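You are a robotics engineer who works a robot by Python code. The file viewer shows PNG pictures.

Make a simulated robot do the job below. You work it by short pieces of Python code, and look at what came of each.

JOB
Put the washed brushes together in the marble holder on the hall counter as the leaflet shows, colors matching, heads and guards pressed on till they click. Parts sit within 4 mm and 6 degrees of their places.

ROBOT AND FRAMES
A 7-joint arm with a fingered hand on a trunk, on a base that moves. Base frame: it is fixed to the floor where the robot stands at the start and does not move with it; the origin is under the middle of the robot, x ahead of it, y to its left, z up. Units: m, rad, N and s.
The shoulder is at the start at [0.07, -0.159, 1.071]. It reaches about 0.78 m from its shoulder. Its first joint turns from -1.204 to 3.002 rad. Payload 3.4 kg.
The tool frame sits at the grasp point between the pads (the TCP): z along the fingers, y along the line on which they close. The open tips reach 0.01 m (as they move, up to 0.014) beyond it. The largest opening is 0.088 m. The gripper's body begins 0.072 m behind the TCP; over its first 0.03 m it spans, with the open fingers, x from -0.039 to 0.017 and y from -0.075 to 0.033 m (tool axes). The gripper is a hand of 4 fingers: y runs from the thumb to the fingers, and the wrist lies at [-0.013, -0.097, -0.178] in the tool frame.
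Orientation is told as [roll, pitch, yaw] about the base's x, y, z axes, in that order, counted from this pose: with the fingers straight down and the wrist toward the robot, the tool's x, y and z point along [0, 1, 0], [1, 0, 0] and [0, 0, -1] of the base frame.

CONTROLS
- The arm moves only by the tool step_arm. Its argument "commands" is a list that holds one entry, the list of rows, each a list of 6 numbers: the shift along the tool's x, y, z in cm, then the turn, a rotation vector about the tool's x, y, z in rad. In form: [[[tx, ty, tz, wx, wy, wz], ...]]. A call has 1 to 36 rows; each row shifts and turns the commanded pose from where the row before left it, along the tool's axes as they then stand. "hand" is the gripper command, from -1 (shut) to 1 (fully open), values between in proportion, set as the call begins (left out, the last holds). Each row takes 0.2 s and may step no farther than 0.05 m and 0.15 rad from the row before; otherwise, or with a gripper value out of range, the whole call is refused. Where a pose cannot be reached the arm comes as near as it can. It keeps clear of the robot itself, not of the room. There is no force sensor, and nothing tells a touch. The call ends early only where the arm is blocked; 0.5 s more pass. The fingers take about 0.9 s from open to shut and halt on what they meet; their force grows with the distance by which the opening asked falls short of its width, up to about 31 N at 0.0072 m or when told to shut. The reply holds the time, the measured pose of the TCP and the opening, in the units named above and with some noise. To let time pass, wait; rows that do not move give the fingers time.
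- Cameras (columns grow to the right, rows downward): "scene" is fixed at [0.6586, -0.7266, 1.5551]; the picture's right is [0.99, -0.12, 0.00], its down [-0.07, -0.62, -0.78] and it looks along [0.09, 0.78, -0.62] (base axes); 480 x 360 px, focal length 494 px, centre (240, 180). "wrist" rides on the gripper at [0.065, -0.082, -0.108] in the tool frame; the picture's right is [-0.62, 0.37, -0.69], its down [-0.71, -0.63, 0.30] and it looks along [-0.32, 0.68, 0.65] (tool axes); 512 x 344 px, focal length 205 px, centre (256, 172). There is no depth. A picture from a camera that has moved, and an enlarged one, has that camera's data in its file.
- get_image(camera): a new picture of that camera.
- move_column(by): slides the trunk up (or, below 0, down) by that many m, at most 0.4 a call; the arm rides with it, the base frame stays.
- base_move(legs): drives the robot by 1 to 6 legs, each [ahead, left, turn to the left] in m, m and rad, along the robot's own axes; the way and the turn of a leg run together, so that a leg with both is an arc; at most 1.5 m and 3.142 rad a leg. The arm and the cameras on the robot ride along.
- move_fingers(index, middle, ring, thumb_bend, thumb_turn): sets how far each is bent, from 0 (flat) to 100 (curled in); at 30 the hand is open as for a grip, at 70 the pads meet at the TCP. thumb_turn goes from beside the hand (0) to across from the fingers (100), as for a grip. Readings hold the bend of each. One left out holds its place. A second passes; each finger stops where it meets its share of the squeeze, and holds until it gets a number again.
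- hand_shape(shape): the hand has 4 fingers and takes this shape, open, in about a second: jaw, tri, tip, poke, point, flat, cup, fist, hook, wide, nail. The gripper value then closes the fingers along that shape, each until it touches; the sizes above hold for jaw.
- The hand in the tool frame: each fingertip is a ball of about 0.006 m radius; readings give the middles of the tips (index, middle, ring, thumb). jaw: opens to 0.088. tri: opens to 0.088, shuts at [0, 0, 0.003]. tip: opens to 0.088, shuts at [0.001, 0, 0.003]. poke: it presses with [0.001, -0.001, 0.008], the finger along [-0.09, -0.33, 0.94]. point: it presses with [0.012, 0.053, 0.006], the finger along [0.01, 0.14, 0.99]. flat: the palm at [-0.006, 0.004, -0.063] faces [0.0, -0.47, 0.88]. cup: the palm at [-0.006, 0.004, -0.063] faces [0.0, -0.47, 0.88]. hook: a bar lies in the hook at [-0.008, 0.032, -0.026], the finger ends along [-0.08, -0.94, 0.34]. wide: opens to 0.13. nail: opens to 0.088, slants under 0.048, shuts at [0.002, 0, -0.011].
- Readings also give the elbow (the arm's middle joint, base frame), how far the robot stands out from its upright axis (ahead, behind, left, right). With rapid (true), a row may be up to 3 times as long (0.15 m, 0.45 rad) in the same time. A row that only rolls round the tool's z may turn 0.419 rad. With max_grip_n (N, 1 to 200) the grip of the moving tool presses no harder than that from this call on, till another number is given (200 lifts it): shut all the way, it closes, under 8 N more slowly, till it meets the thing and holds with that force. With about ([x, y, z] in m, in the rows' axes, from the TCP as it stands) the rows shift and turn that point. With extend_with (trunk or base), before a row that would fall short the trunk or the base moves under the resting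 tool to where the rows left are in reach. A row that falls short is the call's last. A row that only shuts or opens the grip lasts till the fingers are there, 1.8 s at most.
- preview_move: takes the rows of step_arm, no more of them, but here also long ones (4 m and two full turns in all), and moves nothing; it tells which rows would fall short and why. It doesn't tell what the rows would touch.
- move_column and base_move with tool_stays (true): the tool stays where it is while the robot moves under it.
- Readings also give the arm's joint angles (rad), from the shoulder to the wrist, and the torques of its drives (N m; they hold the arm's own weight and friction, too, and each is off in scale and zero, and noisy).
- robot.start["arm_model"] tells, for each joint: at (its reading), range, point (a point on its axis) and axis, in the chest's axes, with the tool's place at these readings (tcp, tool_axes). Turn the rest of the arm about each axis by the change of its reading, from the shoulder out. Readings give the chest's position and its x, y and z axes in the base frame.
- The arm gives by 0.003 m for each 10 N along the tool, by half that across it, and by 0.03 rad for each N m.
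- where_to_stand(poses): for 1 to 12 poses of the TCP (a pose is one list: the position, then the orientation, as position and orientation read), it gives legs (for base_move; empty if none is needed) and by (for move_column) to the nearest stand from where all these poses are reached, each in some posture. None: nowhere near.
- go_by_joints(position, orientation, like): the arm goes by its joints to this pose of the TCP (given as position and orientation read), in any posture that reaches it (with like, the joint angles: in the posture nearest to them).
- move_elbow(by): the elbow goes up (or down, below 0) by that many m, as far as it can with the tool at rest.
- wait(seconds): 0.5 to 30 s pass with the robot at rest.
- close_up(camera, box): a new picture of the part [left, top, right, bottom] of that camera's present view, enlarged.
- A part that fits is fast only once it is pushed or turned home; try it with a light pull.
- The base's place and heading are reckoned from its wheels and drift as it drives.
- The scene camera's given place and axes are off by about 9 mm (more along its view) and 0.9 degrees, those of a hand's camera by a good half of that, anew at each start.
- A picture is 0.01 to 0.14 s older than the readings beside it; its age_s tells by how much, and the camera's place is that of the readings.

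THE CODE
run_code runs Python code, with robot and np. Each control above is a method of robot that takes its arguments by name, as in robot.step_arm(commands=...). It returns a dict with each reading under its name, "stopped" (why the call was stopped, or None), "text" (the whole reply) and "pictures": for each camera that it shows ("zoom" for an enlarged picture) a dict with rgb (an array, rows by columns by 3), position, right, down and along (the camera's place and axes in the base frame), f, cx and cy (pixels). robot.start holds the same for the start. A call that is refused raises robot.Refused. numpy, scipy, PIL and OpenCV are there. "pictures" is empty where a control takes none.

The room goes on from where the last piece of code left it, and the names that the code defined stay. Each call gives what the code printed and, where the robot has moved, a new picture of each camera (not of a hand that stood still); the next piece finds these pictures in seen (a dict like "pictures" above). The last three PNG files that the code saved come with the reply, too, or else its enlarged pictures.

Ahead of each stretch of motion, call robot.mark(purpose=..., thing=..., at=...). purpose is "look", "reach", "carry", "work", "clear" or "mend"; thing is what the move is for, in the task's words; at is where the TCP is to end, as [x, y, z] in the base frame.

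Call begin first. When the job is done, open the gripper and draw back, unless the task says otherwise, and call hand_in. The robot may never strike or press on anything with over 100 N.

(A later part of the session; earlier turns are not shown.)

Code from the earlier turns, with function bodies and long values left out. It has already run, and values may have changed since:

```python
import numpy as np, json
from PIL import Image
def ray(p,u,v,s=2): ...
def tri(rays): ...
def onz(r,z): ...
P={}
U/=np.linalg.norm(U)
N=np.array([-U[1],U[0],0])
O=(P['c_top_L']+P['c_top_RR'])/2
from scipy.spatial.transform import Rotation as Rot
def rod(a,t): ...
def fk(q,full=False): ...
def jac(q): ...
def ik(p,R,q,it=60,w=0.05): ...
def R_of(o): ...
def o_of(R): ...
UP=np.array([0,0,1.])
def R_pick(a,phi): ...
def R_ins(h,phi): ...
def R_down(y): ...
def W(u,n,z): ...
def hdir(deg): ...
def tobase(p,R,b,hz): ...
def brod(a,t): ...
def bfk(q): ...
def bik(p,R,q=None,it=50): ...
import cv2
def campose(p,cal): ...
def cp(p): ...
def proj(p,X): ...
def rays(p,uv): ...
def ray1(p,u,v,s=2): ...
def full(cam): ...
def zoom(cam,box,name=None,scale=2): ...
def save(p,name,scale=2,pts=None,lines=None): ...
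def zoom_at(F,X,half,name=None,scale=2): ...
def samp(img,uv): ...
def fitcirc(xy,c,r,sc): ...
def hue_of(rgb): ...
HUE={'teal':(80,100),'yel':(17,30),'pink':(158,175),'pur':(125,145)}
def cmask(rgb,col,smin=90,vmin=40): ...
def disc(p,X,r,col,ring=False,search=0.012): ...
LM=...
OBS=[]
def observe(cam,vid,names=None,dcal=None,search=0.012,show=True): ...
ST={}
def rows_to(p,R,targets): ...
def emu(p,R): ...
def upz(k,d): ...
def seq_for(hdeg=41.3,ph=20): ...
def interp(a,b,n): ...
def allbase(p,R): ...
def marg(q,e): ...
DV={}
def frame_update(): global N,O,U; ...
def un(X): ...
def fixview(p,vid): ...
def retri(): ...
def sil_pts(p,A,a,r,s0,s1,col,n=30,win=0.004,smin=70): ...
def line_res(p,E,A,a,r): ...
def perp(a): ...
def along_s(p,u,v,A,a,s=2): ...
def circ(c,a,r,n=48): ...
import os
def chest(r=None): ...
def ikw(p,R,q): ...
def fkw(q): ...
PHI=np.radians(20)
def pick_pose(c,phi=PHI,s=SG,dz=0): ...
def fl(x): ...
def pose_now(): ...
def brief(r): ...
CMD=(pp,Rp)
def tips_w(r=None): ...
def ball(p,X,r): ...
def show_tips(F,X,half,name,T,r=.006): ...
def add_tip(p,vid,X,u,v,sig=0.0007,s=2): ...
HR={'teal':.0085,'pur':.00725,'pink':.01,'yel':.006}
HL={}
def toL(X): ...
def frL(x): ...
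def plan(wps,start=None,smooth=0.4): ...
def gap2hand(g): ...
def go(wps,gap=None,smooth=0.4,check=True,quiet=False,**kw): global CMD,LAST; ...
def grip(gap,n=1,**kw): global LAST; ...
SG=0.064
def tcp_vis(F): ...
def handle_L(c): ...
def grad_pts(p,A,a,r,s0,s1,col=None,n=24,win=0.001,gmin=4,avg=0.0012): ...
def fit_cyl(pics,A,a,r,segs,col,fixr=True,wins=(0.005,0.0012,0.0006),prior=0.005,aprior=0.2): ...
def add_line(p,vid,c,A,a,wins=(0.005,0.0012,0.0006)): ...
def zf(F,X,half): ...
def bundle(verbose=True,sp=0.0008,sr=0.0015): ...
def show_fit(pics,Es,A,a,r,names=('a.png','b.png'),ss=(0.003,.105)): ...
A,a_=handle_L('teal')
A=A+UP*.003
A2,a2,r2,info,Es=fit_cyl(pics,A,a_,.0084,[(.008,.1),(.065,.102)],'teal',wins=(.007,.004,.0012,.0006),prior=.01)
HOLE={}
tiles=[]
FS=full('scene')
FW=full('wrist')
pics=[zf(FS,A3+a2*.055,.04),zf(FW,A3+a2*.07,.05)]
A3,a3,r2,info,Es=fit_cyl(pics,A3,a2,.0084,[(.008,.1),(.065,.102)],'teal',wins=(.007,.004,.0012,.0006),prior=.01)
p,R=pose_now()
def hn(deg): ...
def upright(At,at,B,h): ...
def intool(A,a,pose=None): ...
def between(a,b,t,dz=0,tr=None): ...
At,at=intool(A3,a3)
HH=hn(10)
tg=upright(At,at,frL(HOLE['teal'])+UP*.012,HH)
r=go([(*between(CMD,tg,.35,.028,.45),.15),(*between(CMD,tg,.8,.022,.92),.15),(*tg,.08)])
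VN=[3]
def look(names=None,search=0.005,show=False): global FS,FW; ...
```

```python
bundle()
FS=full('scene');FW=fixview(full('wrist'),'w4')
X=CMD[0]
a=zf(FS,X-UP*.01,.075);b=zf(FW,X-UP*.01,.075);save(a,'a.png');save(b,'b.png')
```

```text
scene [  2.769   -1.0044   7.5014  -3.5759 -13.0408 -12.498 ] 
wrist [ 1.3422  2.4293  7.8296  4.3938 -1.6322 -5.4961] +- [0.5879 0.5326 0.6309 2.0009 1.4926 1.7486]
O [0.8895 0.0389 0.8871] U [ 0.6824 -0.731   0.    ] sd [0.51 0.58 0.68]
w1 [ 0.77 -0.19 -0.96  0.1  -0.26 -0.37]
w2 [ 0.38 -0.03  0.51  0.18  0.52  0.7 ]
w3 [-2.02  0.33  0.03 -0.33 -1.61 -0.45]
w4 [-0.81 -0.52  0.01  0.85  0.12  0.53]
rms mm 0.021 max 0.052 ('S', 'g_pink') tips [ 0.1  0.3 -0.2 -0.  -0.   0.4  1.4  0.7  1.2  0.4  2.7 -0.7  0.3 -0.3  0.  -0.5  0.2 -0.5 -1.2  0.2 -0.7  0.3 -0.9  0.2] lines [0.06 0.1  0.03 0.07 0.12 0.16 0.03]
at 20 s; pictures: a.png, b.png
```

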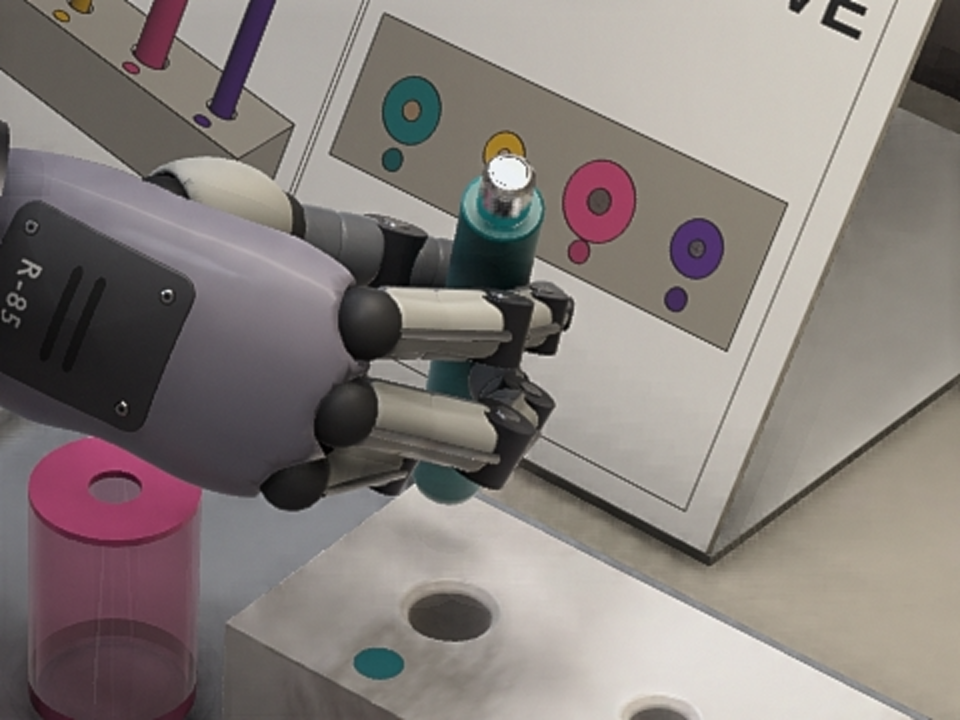

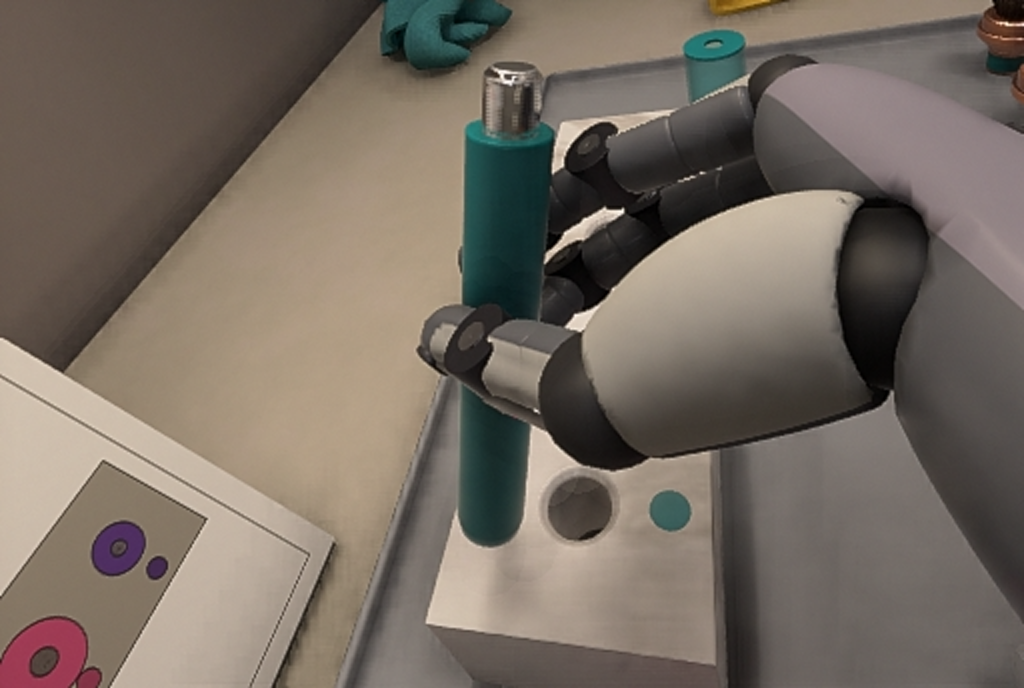

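```python
top,e1=tri([ray1(a,503,206),ray1(b,509,132)]);bot,e2=tri([ray1(a,446,472),ray1(b,491,520)])
print(toL(top)*1000,e1,toL(bot)*1000,e2,np.linalg.norm(top-bot))
a4=(top-bot)/np.linalg.norm(top-bot);A4=top-a4*.105
pics=[a,b]
A4,a4,r2,info,Es=fit_cyl(pics,A4,a4,.0084,(.005,.102),'teal',wins=(.003,.0012,.0006),prior=.01)
print(toL(A4)*1000,toL(A4+a4*.105)*1000,info)
At,at=intool(A4,a4);print(At*1000,(At+at*.064)*1000,at,np.degrees(np.arctan2(-at[2],at[0])))
show_fit(pics,Es,A4,a4,r2)
```

```text
[-71.9426  -9.1396 115.5385] [np.float64(2.6115761527435387e-06), np.float64(2.611576152526075e-06)] [-100.0737   16.2999   20.1751] [np.float64(0.0002741762629930385), np.float64(0.00027417626299308006)] 0.10262892738431563
[-99.232   16.7595  17.505 ] [-72.0619  -9.3971 115.498 ] [(4, 5, 14), (16, 4, 26)]
[-48.3372 -18.6485  36.6703] [ 0.11   -0.1752 -0.8477] [ 0.757   0.2886 -0.5862] 37.754541643155946
at 20 s; pictures: a.png, b.png
```

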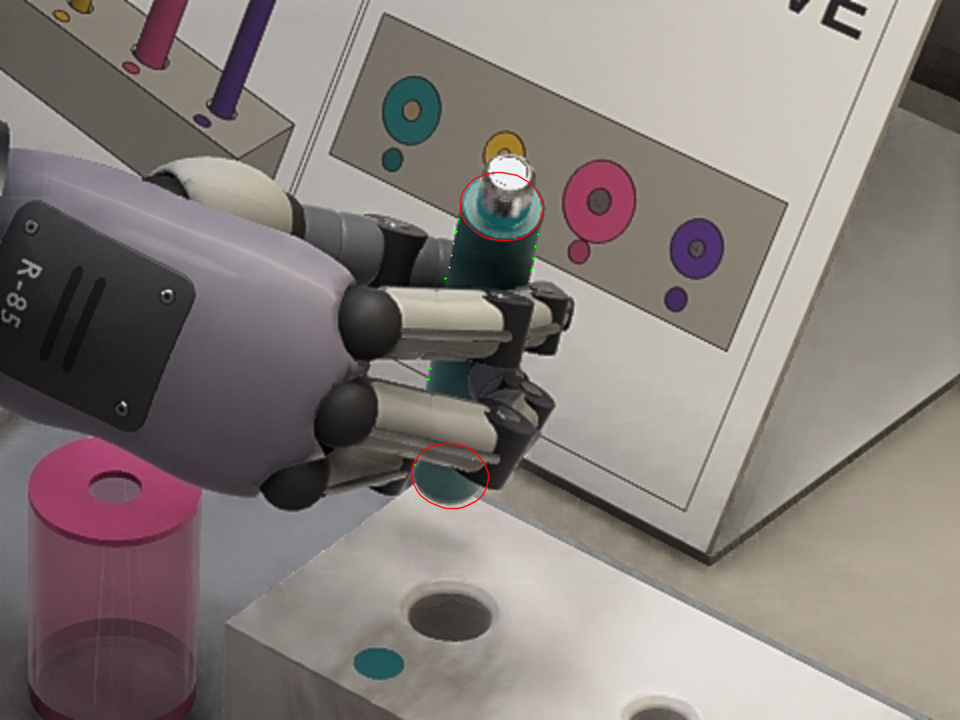

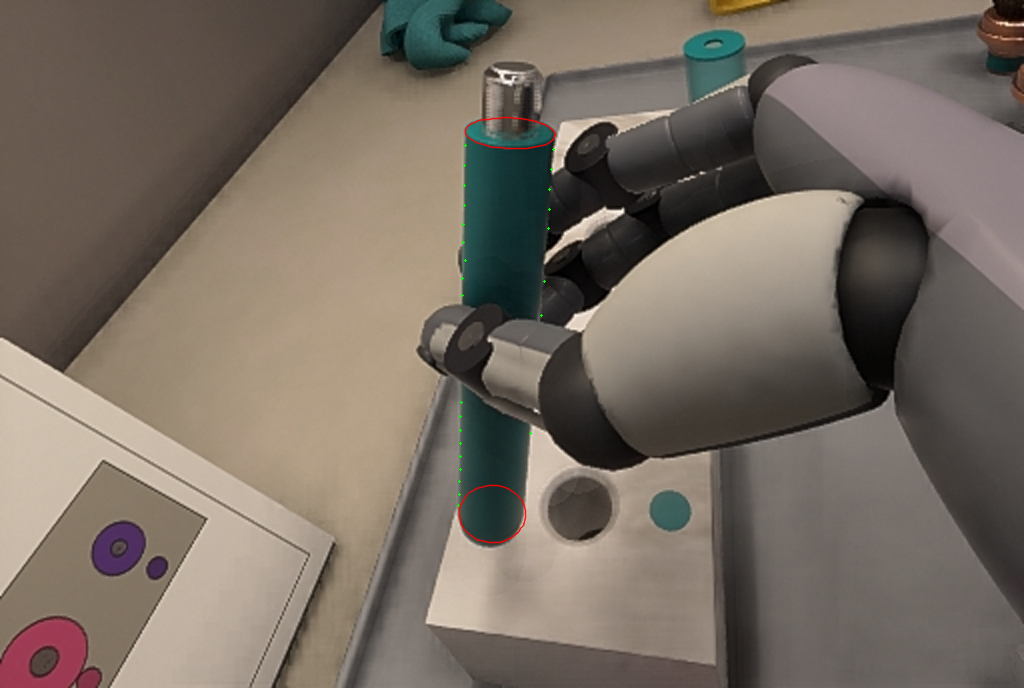

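```python
def meas_handle(c,At,at,wins=(.008,.004,.0012,.0006),segs=(.005,.102),names=None,half=.06,verbose=True):
    "places the wrist view by the landmarks, then fits the held handle"
    global FS,FW
    vid=look(names=names);bundle(False)
    FS=full('scene');FW=fixview(full('wrist'),vid)
    A=CMD[0]+CMD[1]@At;a=CMD[1]@at
    pics=[zf(FS,A+a*.05,half),zf(FW,A+a*.055,half)]
    A,a,r2,info,Es=fit_cyl(pics,A,a,HR[c]-.0001,segs,c,wins=wins,prior=.01)
    At,at=intool(A,a)
    print('bottom off hole',np.round((toL(A)-HOLE[c])*1000,2),'lean deg',np.round(np.degrees([a@U,a@N]),2),info,'in tool',np.round(At*1000,1),np.round(at,3),'dv',np.round(DV.get(vid,np.zeros(6))*1000,1))
    for p,E,nm in zip(pics,Es,('a.png','b.png')): save(p,nm,2,pts=E[:,:2] if len(E) else None,lines=[proj(p,circ(A+a*s_,a,r2)) for s_ in (.003,.105)]+[proj(p,circ(frL(HOLE[c]),UP,HR[c]+.0025))])
    return A,a,At,at
tg=upright(At,at,frL(HOLE['teal'])+UP*.009,HH)
r=go([(*tg,.06,.5)],max_grip_n=8,smooth=.3);print(r['fingertips'])
A,a_,At,at=meas_handle('teal',At,at,names=['dot_teal','g_teal','g_pink'])
```

```text
t 21.5 rows 6 at [-84.8   1.   73.3] err mm [-0.6  0.4  0.8] mrad [-3.  3.  4.] gap 0.0127 tq [11.68, 0.72, 0.86, -2.21, -0.14, 0.77, -0.07]
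[[0.0071, 0.0095, 0.0031], [-0.0077, 0.0124, 0.0025], [-0.0215, -0.0045, -0.0556], [0.0, -0.0117, 0.0028]]
w5 dot_teal not found None
w5 g_teal not found None
bottom off hole [15.43  3.9  10.41] lean deg [-11.99  -5.3 ] [(8, 5, 24), (4, 3, 15)] in tool [-48.8  -3.3  41.2] [ 0.734  0.077 -0.675] dv [0. 0. 0. 0. 0. 0.]
at 21 s; pictures: scene, wrist, a.png, b.png
```

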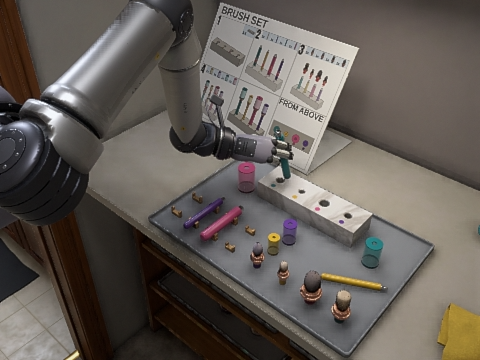

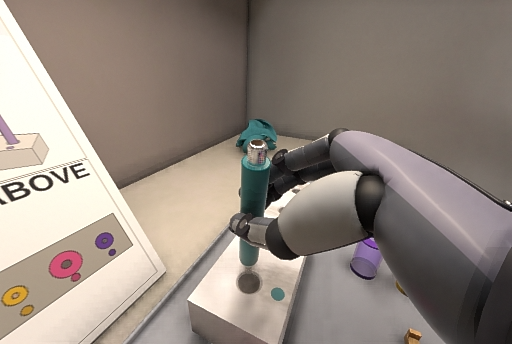

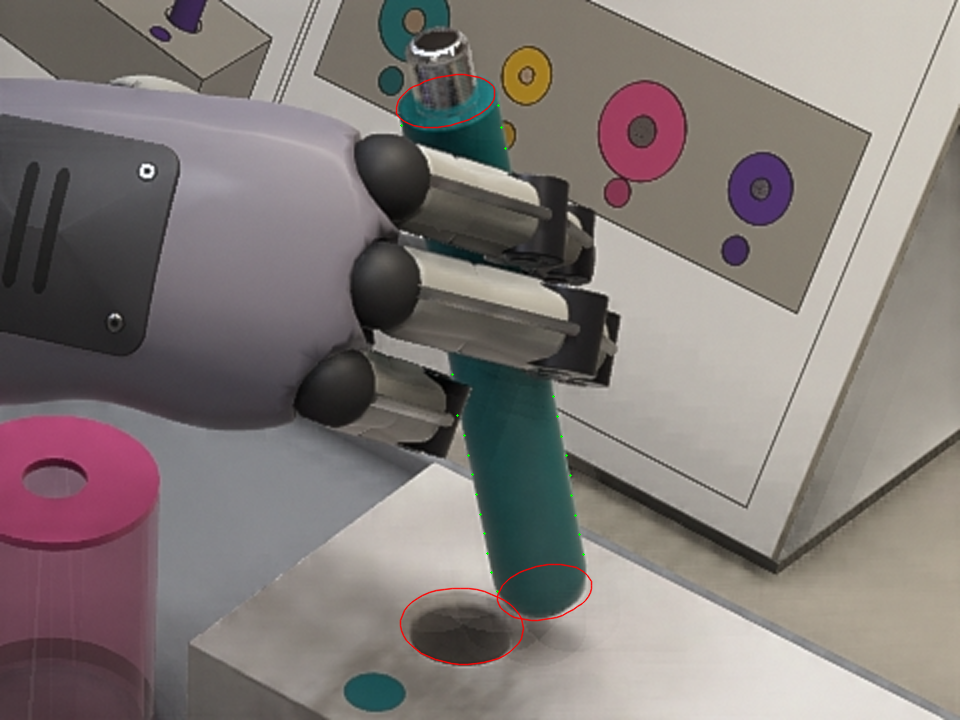

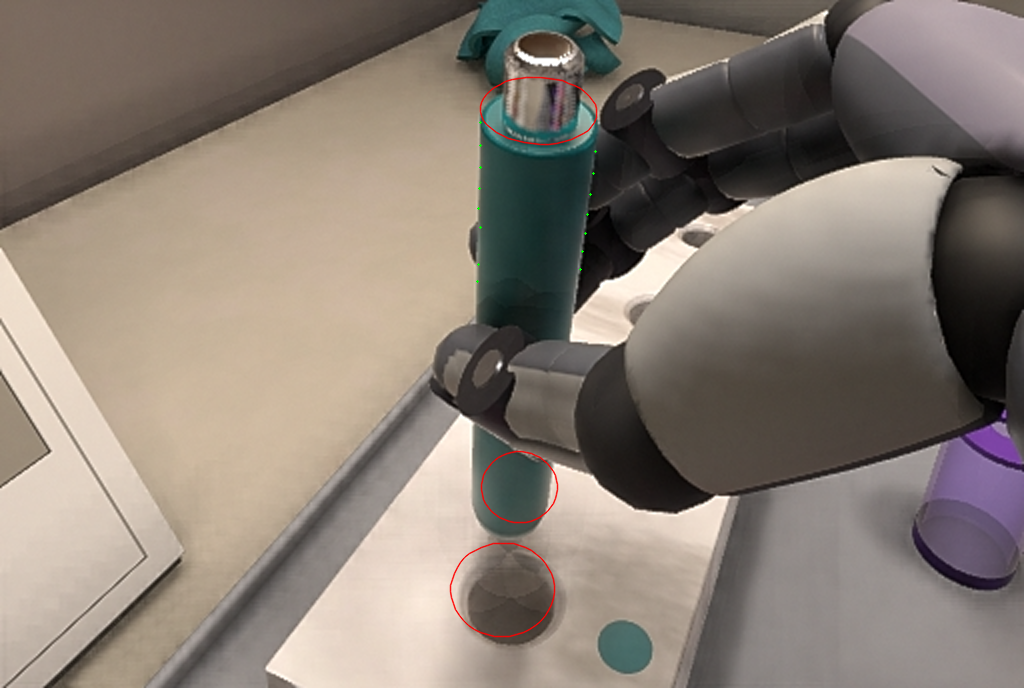

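```python
import inspect
def cmask(rgb,col,smin=50,vmin=40):
    h=hue_of(rgb);smin=max(smin,100) if col=='yel' else smin
    return (h[...,0]>=HUE[col][0])&(h[...,0]<=HUE[col][1])&(h[...,1]>smin)&(h[...,2]>vmin)
observe('wrist','w5',names=['dot_teal','g_pur'],search=0.005,show=True);bundle()
FS=full('scene');FW=fixview(full('wrist'),'w5')
a=zf(FS,A+a_*.05,.06);b=zf(FW,A+a_*.055,.06)
pics=[a,b]
A5,a5,r2,info,Es=fit_cyl(pics,A-a_*.002,a_,.0084,(.005,.102),'teal',wins=(.005,.003,.0012,.0006),prior=.01)
print(np.round((toL(A5)-HOLE['teal'])*1000,2),np.round(np.degrees([a5@U,a5@N]),2),info)
for p,E,nm in zip(pics,Es,('a.png','b.png')): save(p,nm,2,pts=E[:,:2] if len(E) else None,lines=[proj(p,circ(A5+a5*s_,a5,r2)) for s_ in (.003,.105)]+[proj(p,circ(frL(HOLE['teal']),UP,HR['teal']+.0025))])
```

```text
w5 dot_teal off mm [-2.42 -1.01] r 5.51 in 1.00
w5 g_pur not found None
scene [  2.4261  -0.9467   8.4658  -3.7558 -12.8992 -11.9483] 
wrist [ 0.9954  2.3527  8.2128  3.9907 -1.4749 -5.2269] +- [0.5723 0.5307 0.6043 1.9715 1.4824 1.7143]
O [0.8892 0.0388 0.8869] U [ 0.682  -0.7313  0.    ] sd [0.49 0.55 0.66]
w2 [0.48 0.08 0.47 0.08 0.53 0.65]
w3 [-1.88  0.42  0.   -0.41 -1.54 -0.41]
w4 [-0.24 -0.34 -0.32  0.8   0.58  0.42]
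w5 [-1.21 -0.78  0.56  0.61 -0.63  0.31]
rms mm 0.021 max 0.056 ('S', 'g_pink') tips [ 0.2  0.1 -0.1 -0.2 -0.   0.3  1.7  0.7  1.5  0.4  2.9 -0.5  0.4 -0.5  0.1 -0.7  0.2 -0.6 -1.   0.2 -0.5  0.3 -0.7  0.3] lines [0.07 0.11 0.03 0.07 0.13 0.16 0.03]
[12.94  7.03  8.3 ] [-10.95  -6.23] [(9, 5, 26), (7, 9, 18)]
at 21 s; pictures: obs_wrist.png, a.png, b.png
```

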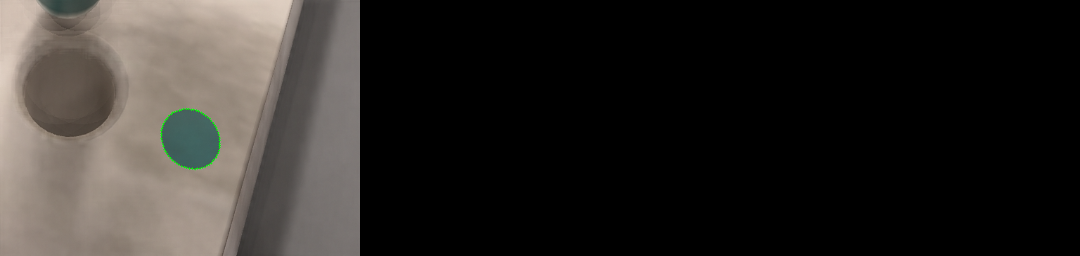

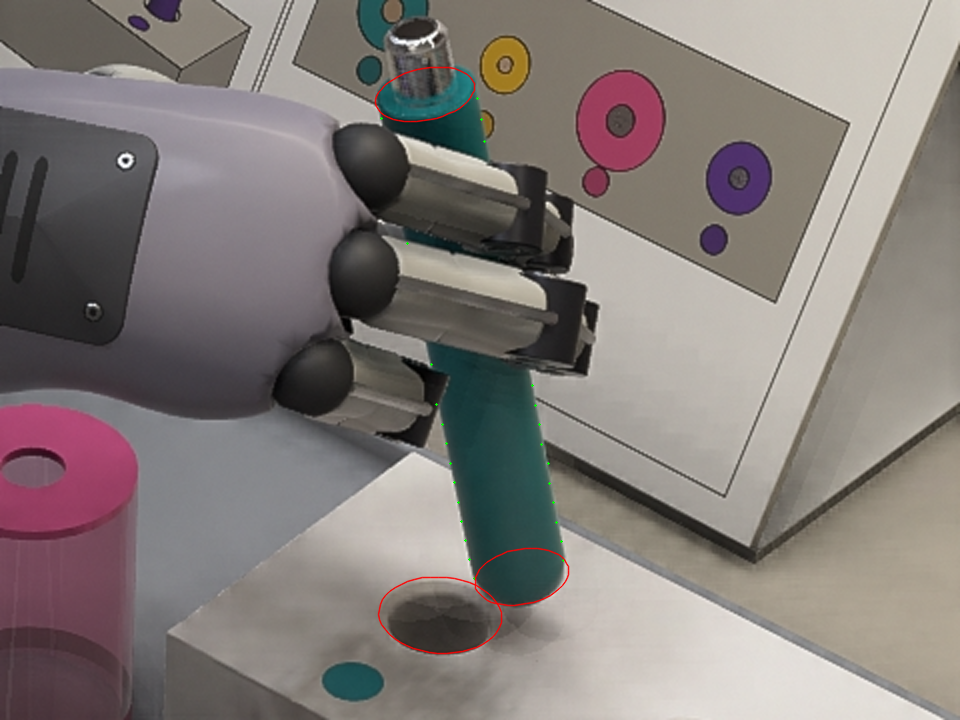

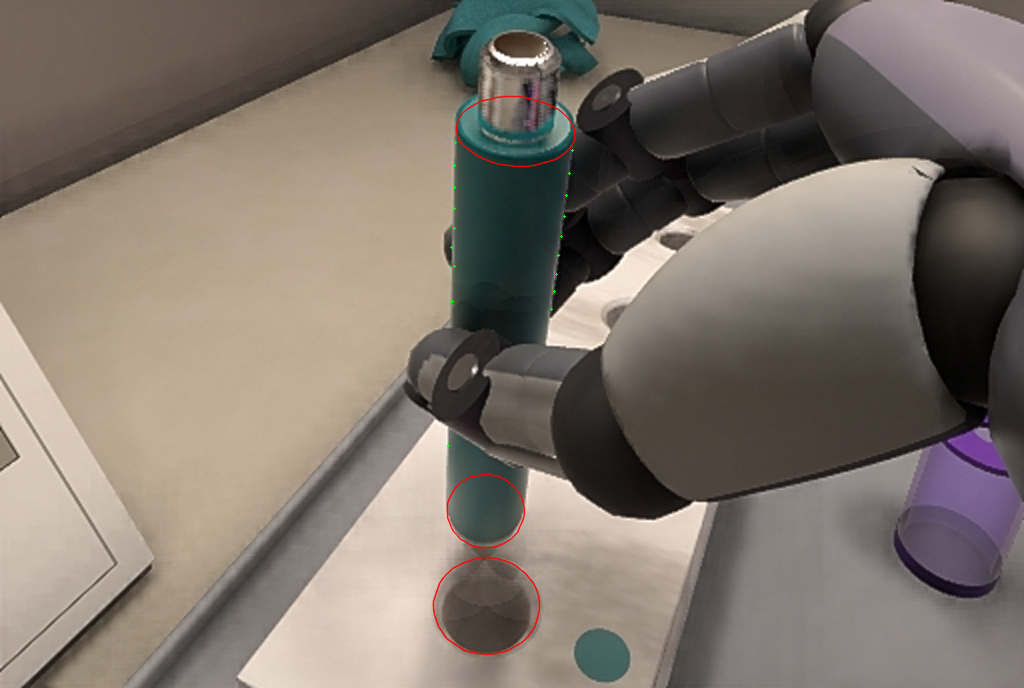

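```python
At,at=intool(A5+a5*.0005,a5);print(At,at)
tg=upright(At,at,frL(HOLE['teal'])+UP*.006,HH)
r=go([(*tg,.06,.4)],smooth=.3);print(r['fingertips'])
A,a_,At,at=meas_handle('teal',At,at,names=['dot_teal','g_teal'],wins=(.006,.003,.0012,.0006))
```

```text
[-0.0479 -0.0064  0.0441] [ 0.7214  0.0944 -0.6861]
t 22.8 rows 5 at [-84.    2.   70.6] err mm [ 0.3  1.  -0.8] mrad [-3. -5. -3.] gap 0.0127 tq [12.09, 1.43, 1.89, -2.87, -0.19, 0.54, -0.06]
[[0.0071, 0.0095, 0.0031], [-0.0077, 0.0124, 0.0025], [-0.0215, -0.0045, -0.0556], [0.0, -0.0117, 0.0028]]
w6 dot_teal off mm [-0.84 -0.63] r 5.49 in 1.00
w6 g_teal off mm [-1.48  1.26] r 15.79 in 0.54
bottom off hole [1.17 0.1  6.04] lean deg [-0.24 -0.19] [(10, 4, 26), (6, 11, 20)] in tool [-47.8  -5.3  44.3] [ 0.719  0.091 -0.689] dv [-0.9 -0.4 -0.5  0.8  1.1  1.2]
at 23 s; pictures: scene, wrist, a.png, b.png
```

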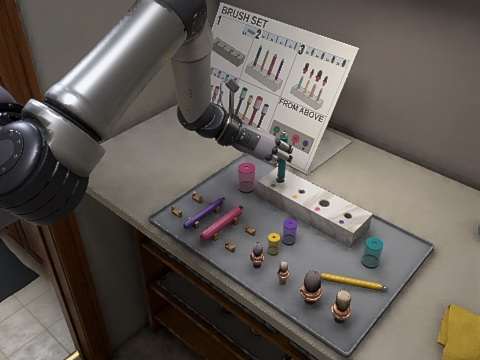

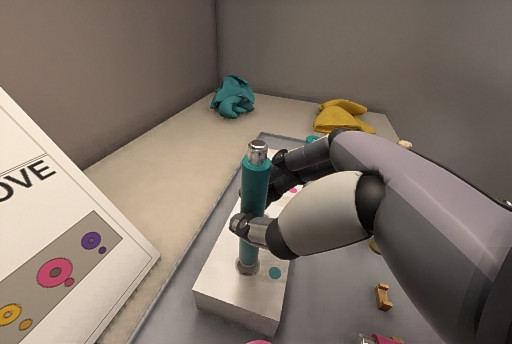

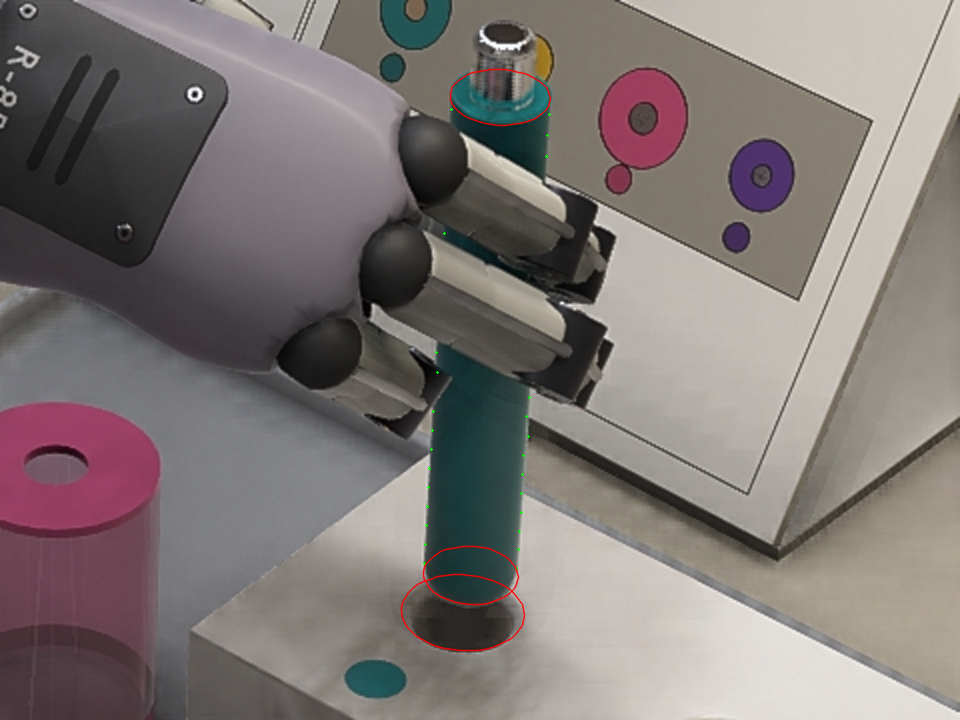

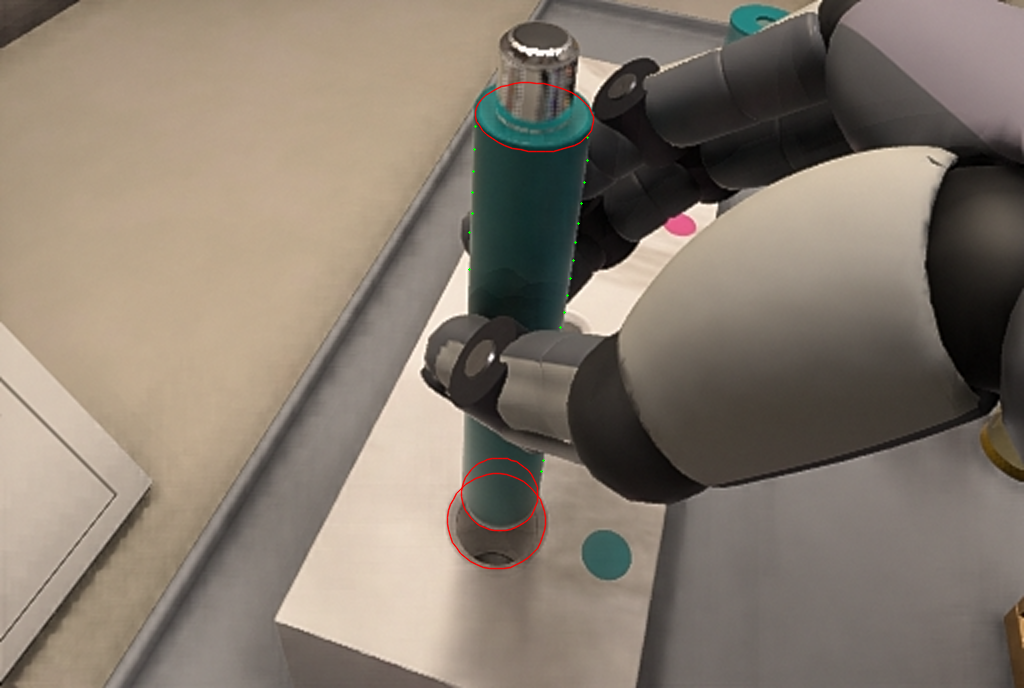

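```python
off=toL(A)-HOLE['teal'];p1=CMD[0]-off[0]*U-off[1]*N
r=go([(p1-UP*.004,CMD[1],.02),(p1-UP*.037,CMD[1],.035)],smooth=.3);print(r['fingertips'])
A,a_,At2,at2=meas_handle('teal',At,at,names=['dot_teal','g_teal'],wins=(.003,.0012,.0006),segs=(.034,.102))
```

```text
t 25.0 rows 8 at [-84.1   2.1  34.6] err mm [1.2 1.2 0.2] mrad [ 1. -1.  3.] gap 0.0125 tq [12.4, 1.08, 1.63, -2.29, -0.35, 0.51, 0.03]
[[0.0071, 0.0095, 0.0031], [-0.0065, 0.0118, 0.0034], [-0.0215, -0.0045, -0.0556], [0.0, -0.0117, 0.0028]]
w7 dot_teal not found None
w7 g_teal off mm [-0.1  1.4] r 15.76 in 0.96
bottom off hole [  0.03  -0.74 -30.94] lean deg [-0.37  0.35] [(2, 9, 17), (1, 10, 12)] in tool [-48.3  -5.2  43.8] [ 0.726  0.087 -0.683] dv [ 0.4 -0.1 -0.2  0.2  0.6  0.1]
at 25 s; pictures: scene, wrist, a.png, b.png
```

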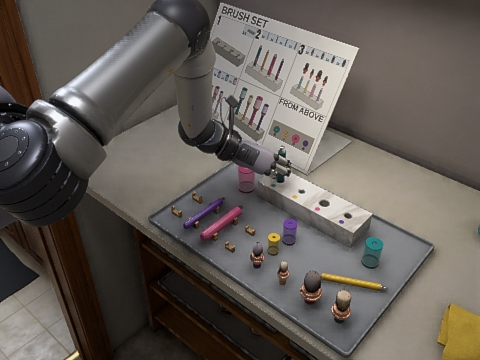

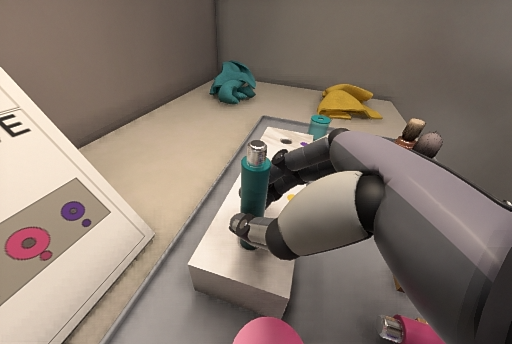

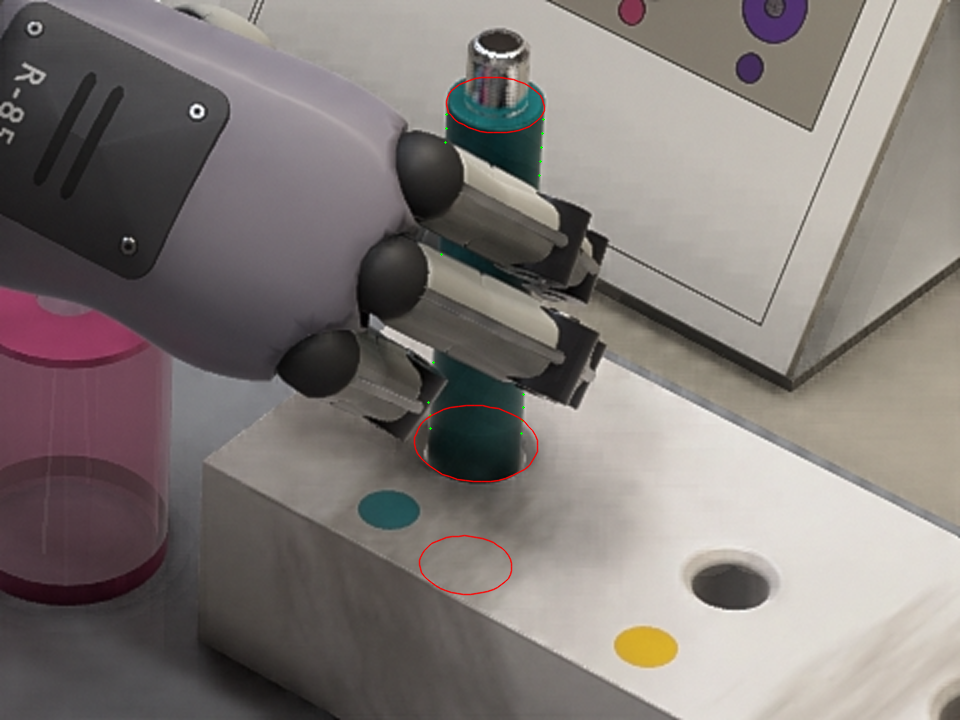

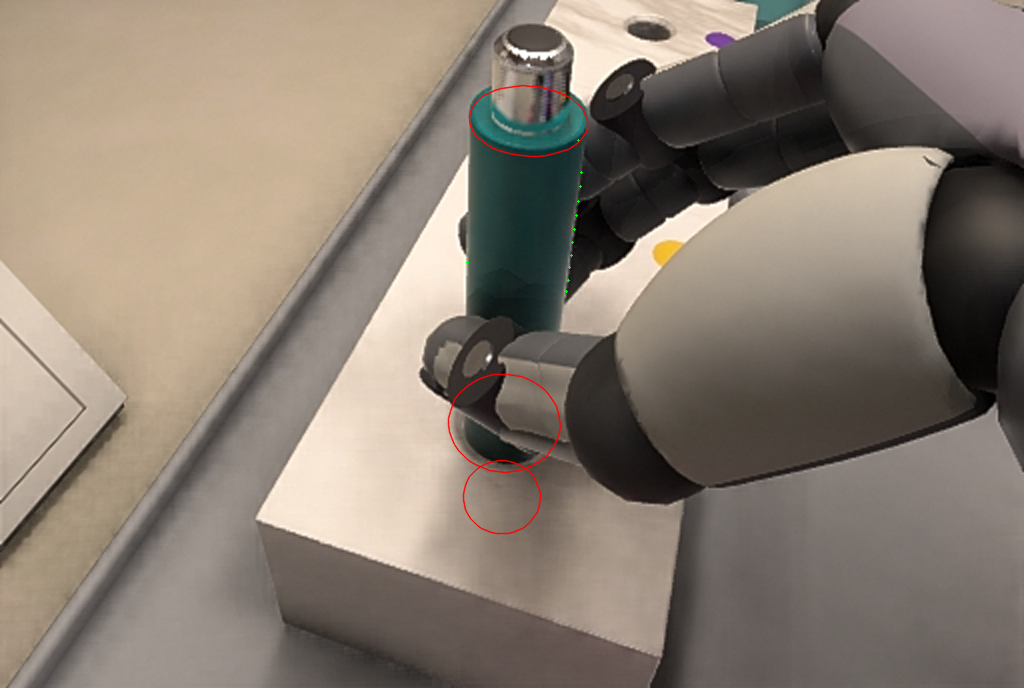

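```python
def shoulder_h(c,guess=.075,name=None):
    "height of the pin's shoulder and the axis place, by the scene picture"
    F=full('scene');X=frL(HOLE[c])+UP*guess;p=zoom_at(F,X,.02)
    if name: save(p,name,3,lines=[proj(p,circ(X,UP,HR[c])),proj(p,circ(X+UP*.012,UP,HR[c]*.45))])
    return p
s0=shoulder_h('teal')
robot.mark(purpose='work',thing='teal handle',at=fl(CMD[0]-UP*.003))
r=go([(CMD[0]-UP*.003,CMD[1],.015)],smooth=.2);print(r['fingertips'])
s1=shoulder_h('teal')
def crop(p,X,h=60,sc=4,lines=None):
    c=proj(p,X);im=cv2.resize(p['rgb'],None,fx=sc,fy=sc,interpolation=cv2.INTER_CUBIC)
    for L in lines or []: cv2.polylines(im,[np.round(proj(p,L)*sc-.5).astype(np.int32)],False,(255,0,0),1,cv2.LINE_AA)
    return cv2.getRectSubPix(im,(2*h*sc,2*h*sc),(float(c[0]*sc),float(c[1]*sc)))
X=frL(HOLE['teal'])+UP*.075
Image.fromarray(np.hstack([crop(s,X,lines=[circ(X,UP,.0085)]) for s in(s0,s1)])).save('a.png')
```

```text
t 25.7 rows 2 at [-86.9   2.4  31.7] err mm [-1.6  1.5  0.3] mrad [-0. -1.  4.] gap 0.0136 tq [11.38, 0.12, 1.44, -2.88, -0.33, 0.55, 0.02]
[[0.0068, 0.0084, 0.0025], [-0.0075, 0.0112, 0.0031], [-0.0215, -0.0045, -0.0556], [-0.0001, -0.0125, 0.002]]
at 26 s; pictures: scene, wrist, a.png
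```

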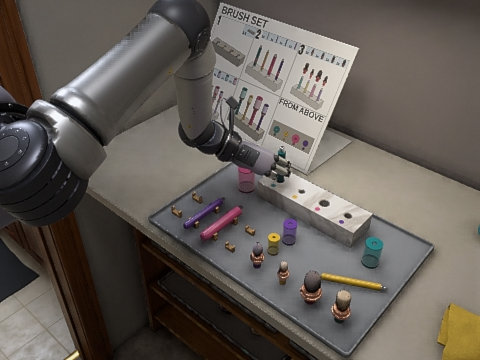

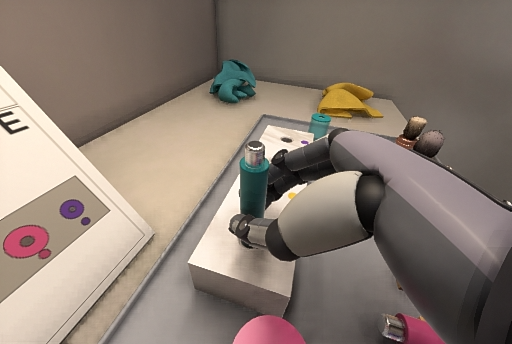

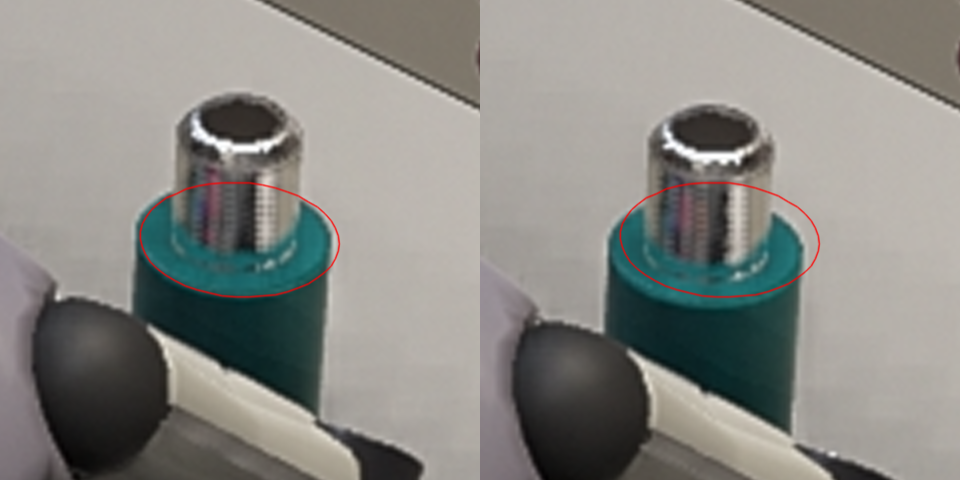

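```python
def hand_sph(g):
    h=g/2;S=[(.007,h+.006,.003,.0065),(-.007,h+.006,.003,.0065),(0,-h-.006,.003,.0065),(0,-h-.012,-.015,.009),(0,-.033-g/4,-.04,.013),(0,-.04,-.07,.02),(-.026,.012,-.026,.009),(-.022,-.003,-.035,.008),
    (-.01,0,-.08,.03),(-.01,-.025,-.10,.032),(-.012,-.055,-.135,.038),(-.013,-.097,-.178,.05),(.068,-.088,-.114,.022),(.04,-.075,-.14,.012)]
    for x in(.008,-.008):S+=[(x,h*.85+.02,-.004,.008),(x*1.2,h*.6+.03,-.022,.009)]
    for x in(.011,-.008,-.028):S+=[(x,.022,-.06,.011)]
    return np.array(S)
TRAY=-.042
retri()
OB={'g_'+c:(*toL(LM['g_'+c])[:2],r_,toL(LM['g_'+c])[2]) for c,r_ in[('teal',.016),('pur',.0136),('yel',.011),('pink',.019)]}
for c,r_ in[('teal',.016),('pur',.0135),('yel',.011),('pink',.019)]:OB['hd_'+c]=(*toL(P['hd_%s_col'%c])[:2],r_,toL(P['hd_%s_top'%c])[2]+.002)
OB['st_teal']=(*HOLE['teal'][:2],.0085,.086)
LYING={'pur','pink','yel'}
def clearance(tg,g,skip=(),held=None,top=4):
    S=hand_sph(g)
    if held is not None:S=np.vstack([S,held])
    best={}
    for k,(p,R) in enumerate(tg):
        X=(p+S[:,:3]@R.T-O)@np.c_[U,N,UP];d={}
        for nm,(u,n,r_,zt) in OB.items():
            dr=np.hypot(X[:,0]-u,X[:,1]-n)-r_;dz=X[:,2]-zt;d[nm]=np.where((dr>0)&(dz>0),np.hypot(dr,dz),np.maximum(dr,dz))
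        q=np.c_[np.abs(X[:,0])-.119,np.abs(X[:,1])-.036,X[:,2]];d['holder']=np.linalg.norm(np.maximum(q,0),axis=1)+np.minimum(q.max(1),0)
        d['tray']=X[:,2]-TRAY;d['leaflet']=np.hypot(np.maximum(0,((.098+(X[:,2]-TRAY)*.62)-X[:,1])*.85),np.maximum(0,X[:,0]+.08))
        for c in LYING:
            A,B=HL[c];t=np.clip((X-A)@(B-A)/.105**2,0,1.11);d['ly_'+c]=np.linalg.norm(X-A-t[:,None]*(B-A),axis=1)-HR[c]
        for nm,v in d.items():
            if nm in skip:continue
            v=v-S[:,3];i=v.argmin()
            if nm not in best or v[i]<best[nm][0]:best[nm]=(v[i],k,i)
    print('clear:',', '.join('%s %.0f(row %d,s%d)'%(nm,v[0]*1000,v[1],v[2]) for nm,v in sorted(best.items(),key=lambda x:x[1][0])[:top]),'of',len(tg))
    return min(v[0] for v in best.values())
def fine(wps,**kw):
    tg=[CMD]+plan(wps,**kw);return [x for a,b in zip(tg[:-1],tg[1:]) for x in interp(a,b,3)]
def pick_pose(c,phi=PHI,s=SG,dz=0):
    A,a=handle_L(c);return A+a*s+UP*dz,R_pick(a,phi)
back=(CMD[0]-CMD[1][:,2]*.04,CMD[1]);pre=pick_pose('pur',dz=.028)
wps=[(*back,.08),(*between(back,pre,.6,.035,.65),.15),(pre[0]+UP*.025,pre[1],.15),(*pre,.08)]
clearance(fine(wps),.034)
print({k:np.round(v,4) for k,v in OB.items()})
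```

```text
clear: st_teal 6(row 5,s0), ly_pink 13(row 47,s14), ly_pur 19(row 47,s0), holder 21(row 0,s1) of 48
{'g_teal': array([ 0.1652, -0.0431,  0.016 ,  0.0087]), 'g_pur': array([ 0.0157, -0.0993,  0.0136,  0.0038]), 'g_yel': array([ 0.0103, -0.1428,  0.011 , -0.0033]), 'g_pink': array([-0.1551, -0.0302,  0.019 ,  0.0149]), 'hd_teal': array([ 0.1915, -0.1916,  0.016 ,  0.0234]), 'hd_pur': array([ 0.0101, -0.191 ,  0.0135,  0.0204]), 'hd_yel': array([ 0.0704, -0.191 ,  0.011 ,  0.0152]), 'hd_pink': array([ 0.1309, -0.1913,  0.019 ,  0.0308]), 'st_teal': array([-0.0845, -0.    ,  0.0085,  0.086 ])}
at 26 s; pictures: none, as the robot has not moved
```

```python
robot.mark(purpose='clear',thing='teal handle',at=fl(back[0]))
r=grip(.034)
robot.mark(purpose='reach',thing='purple handle',at=fl(pick_pose('pur')[0]))
r=go(wps)
def locate(c,names=None,search=.004):
    "tool place by the wrist view (landmarks and the lying handles' outlines)"
    global FS,FW
    vid=look(names=names,search=search);FW=full('wrist')
    for cc in [c]+[x for x in LYING if x!=c and x!='yel' and c!='yel']:
        A,a=handle_L(cc);p=zf(FW,A+a*.06,.05)
        if p is not None:add_line(p,vid,cc,A,a,wins=(.006,.003,.0012,.0006))
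    bundle();FS=full('scene');FW=fixview(FW,vid);pv,Rv=tcp_vis(FW)
    print('vis',toL(pv)*1000,'cmd',toL(CMD[0])*1000,'read',toL(pose_now()[0])*1000,'target',toL(pick_pose(c)[0])*1000)
    return pv
pv=locate('pur')
T=tips_w();a=show_tips(FS,CMD[0]-UP*.01,.04,'a.png',T)
s2=shoulder_h('teal');X=frL(HOLE['teal'])+UP*.074
Image.fromarray(crop(s2,X,lines=[circ(X,UP,.0085)])).save('b.png')
```

```text
t 27.0 gap 0.0338 bend [56.0, 55.0, 96.0, 55.0, 100.0] tips [[0.0072, 0.0218, 0.0025], [-0.0073, 0.023, 0.0033], [-0.0211, -0.0063, -0.0479], [0.0001, -0.023, 0.0026]] None
t 30.6 rows 16 at [-156.2 -154.6    0.3] err mm [-0.6  0.  -0.4] mrad [ 2. -4.  1.] gap 0.0342 tq [11.22, 0.07, 3.21, -2.16, -0.12, 0.41, -0.01]
w8 g_pur off mm [ 0.99 -3.32] r 13.50 in 0.94
w8 g_yel off mm [ 0.73 -3.31] r 11.03 in 0.86
w8 pur [(0, 8, 8)] 8.11
w8 pink [(2, 12, 17)] 10.39
scene [  3.6483  -1.5869   8.859   -4.2422 -14.1651 -12.5552] 
wrist [ 0.81    2.4947  7.9762  5.3274 -1.2283 -5.7736] +- [0.5423 0.5108 0.5548 1.7971 1.356  1.5526]
O [0.8891 0.0389 0.8872] U [ 0.6832 -0.7303  0.    ] sd [0.45 0.5  0.6 ]
w5 [-1.   -0.83  0.57  0.64 -0.55  0.26]
w6 [-0.79 -0.43 -0.26  0.67  0.81  1.  ]
w7 [ 0.53 -0.12 -0.19  0.2   0.69  0.12]
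w8 [-1.    0.04 -0.99  0.37 -0.05  0.31]
rms mm 0.02 max 0.055 ('w1', 'g_pink') tips [ 0.2  0.2 -0.1 -0.1 -0.   0.3  1.8  0.8  1.7  0.5  3.1 -0.6  0.5 -0.4  0.1 -0.6  0.2 -0.6 -0.9  0.2 -0.4  0.4 -0.6  0.2] lines [0.07 0.12 0.04 0.07 0.14 0.18 0.03 0.18 0.31]
vis [-157.9866 -153.5273   -0.4919] cmd [-155.5973 -154.443     0.3789] read [-156.2183 -154.3993    0.0145] target [-155.4115 -154.6802  -27.1143]
at 31 s; pictures: scene, wrist, a.png, b.png
```

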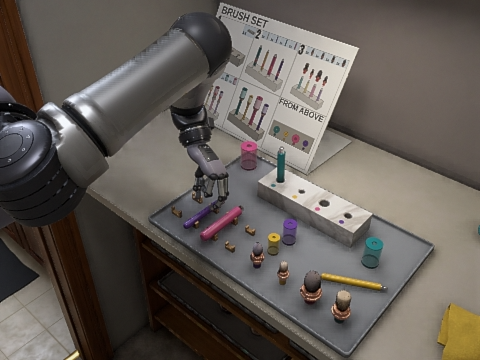

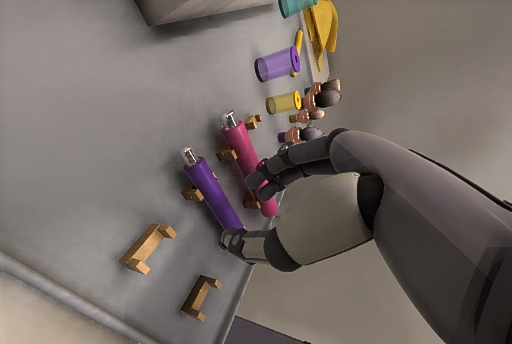

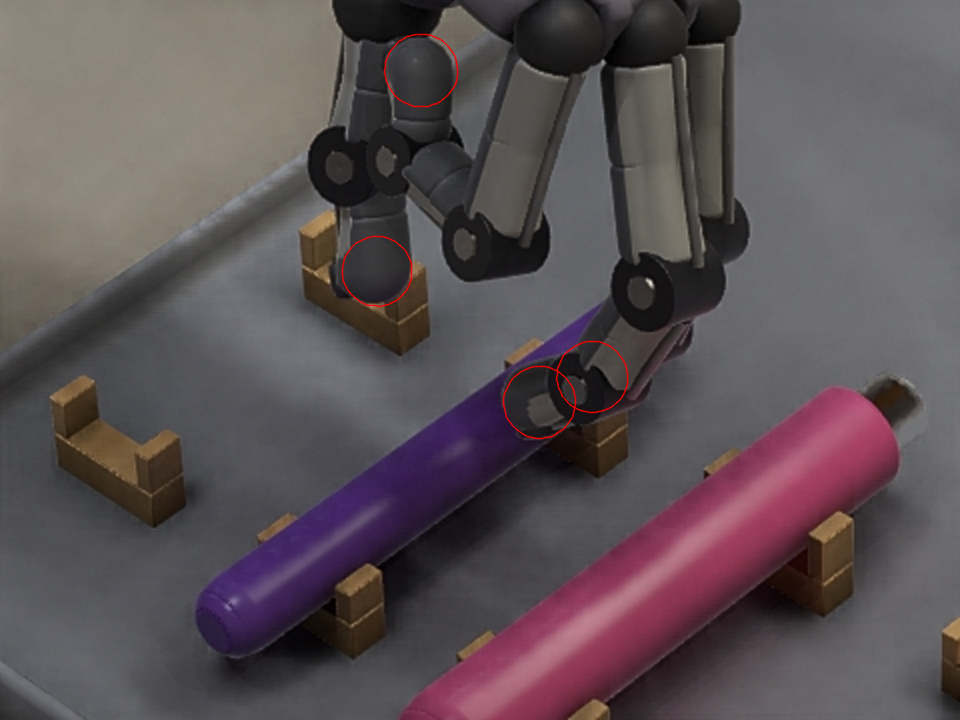

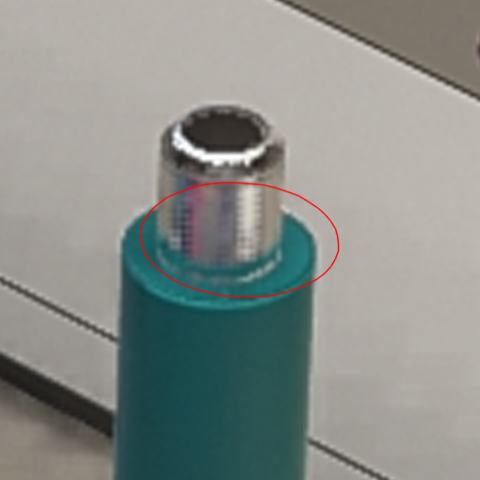

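```python
a=zoom('scene',[205,125,301,197],'a.png',2)
print(toL(onz(ray1(FS,249,146,1),O[2]+.0149))*1000)
n=len(OBS);observe('scene','S',names=[k for k in LM if k!='g_pink'],search=.004,show=False);del OBS[n:]
b=zoom('scene',[130,0,330,200],'b.png',2)
```

```text
[-204.861    35.9244   14.9   ]
S dot_teal off mm [0.06 0.07] r 5.38 in 1.00
S dot_yel off mm [0.03 0.02] r 5.26 in 1.00
S dot_pink off mm [0.03 0.01] r 5.43 in 1.00
S dot_pur off mm [ 0.03 -0.01] r 5.43 in 1.00
S g_teal off mm [-0.03  0.01] r 15.99 in 1.00
S g_pur off mm [0.03 0.01] r 13.52 in 1.00
S g_yel off mm [-0.    0.01] r 11.01 in 1.00
at 31 s; pictures: a.png, b.png
```

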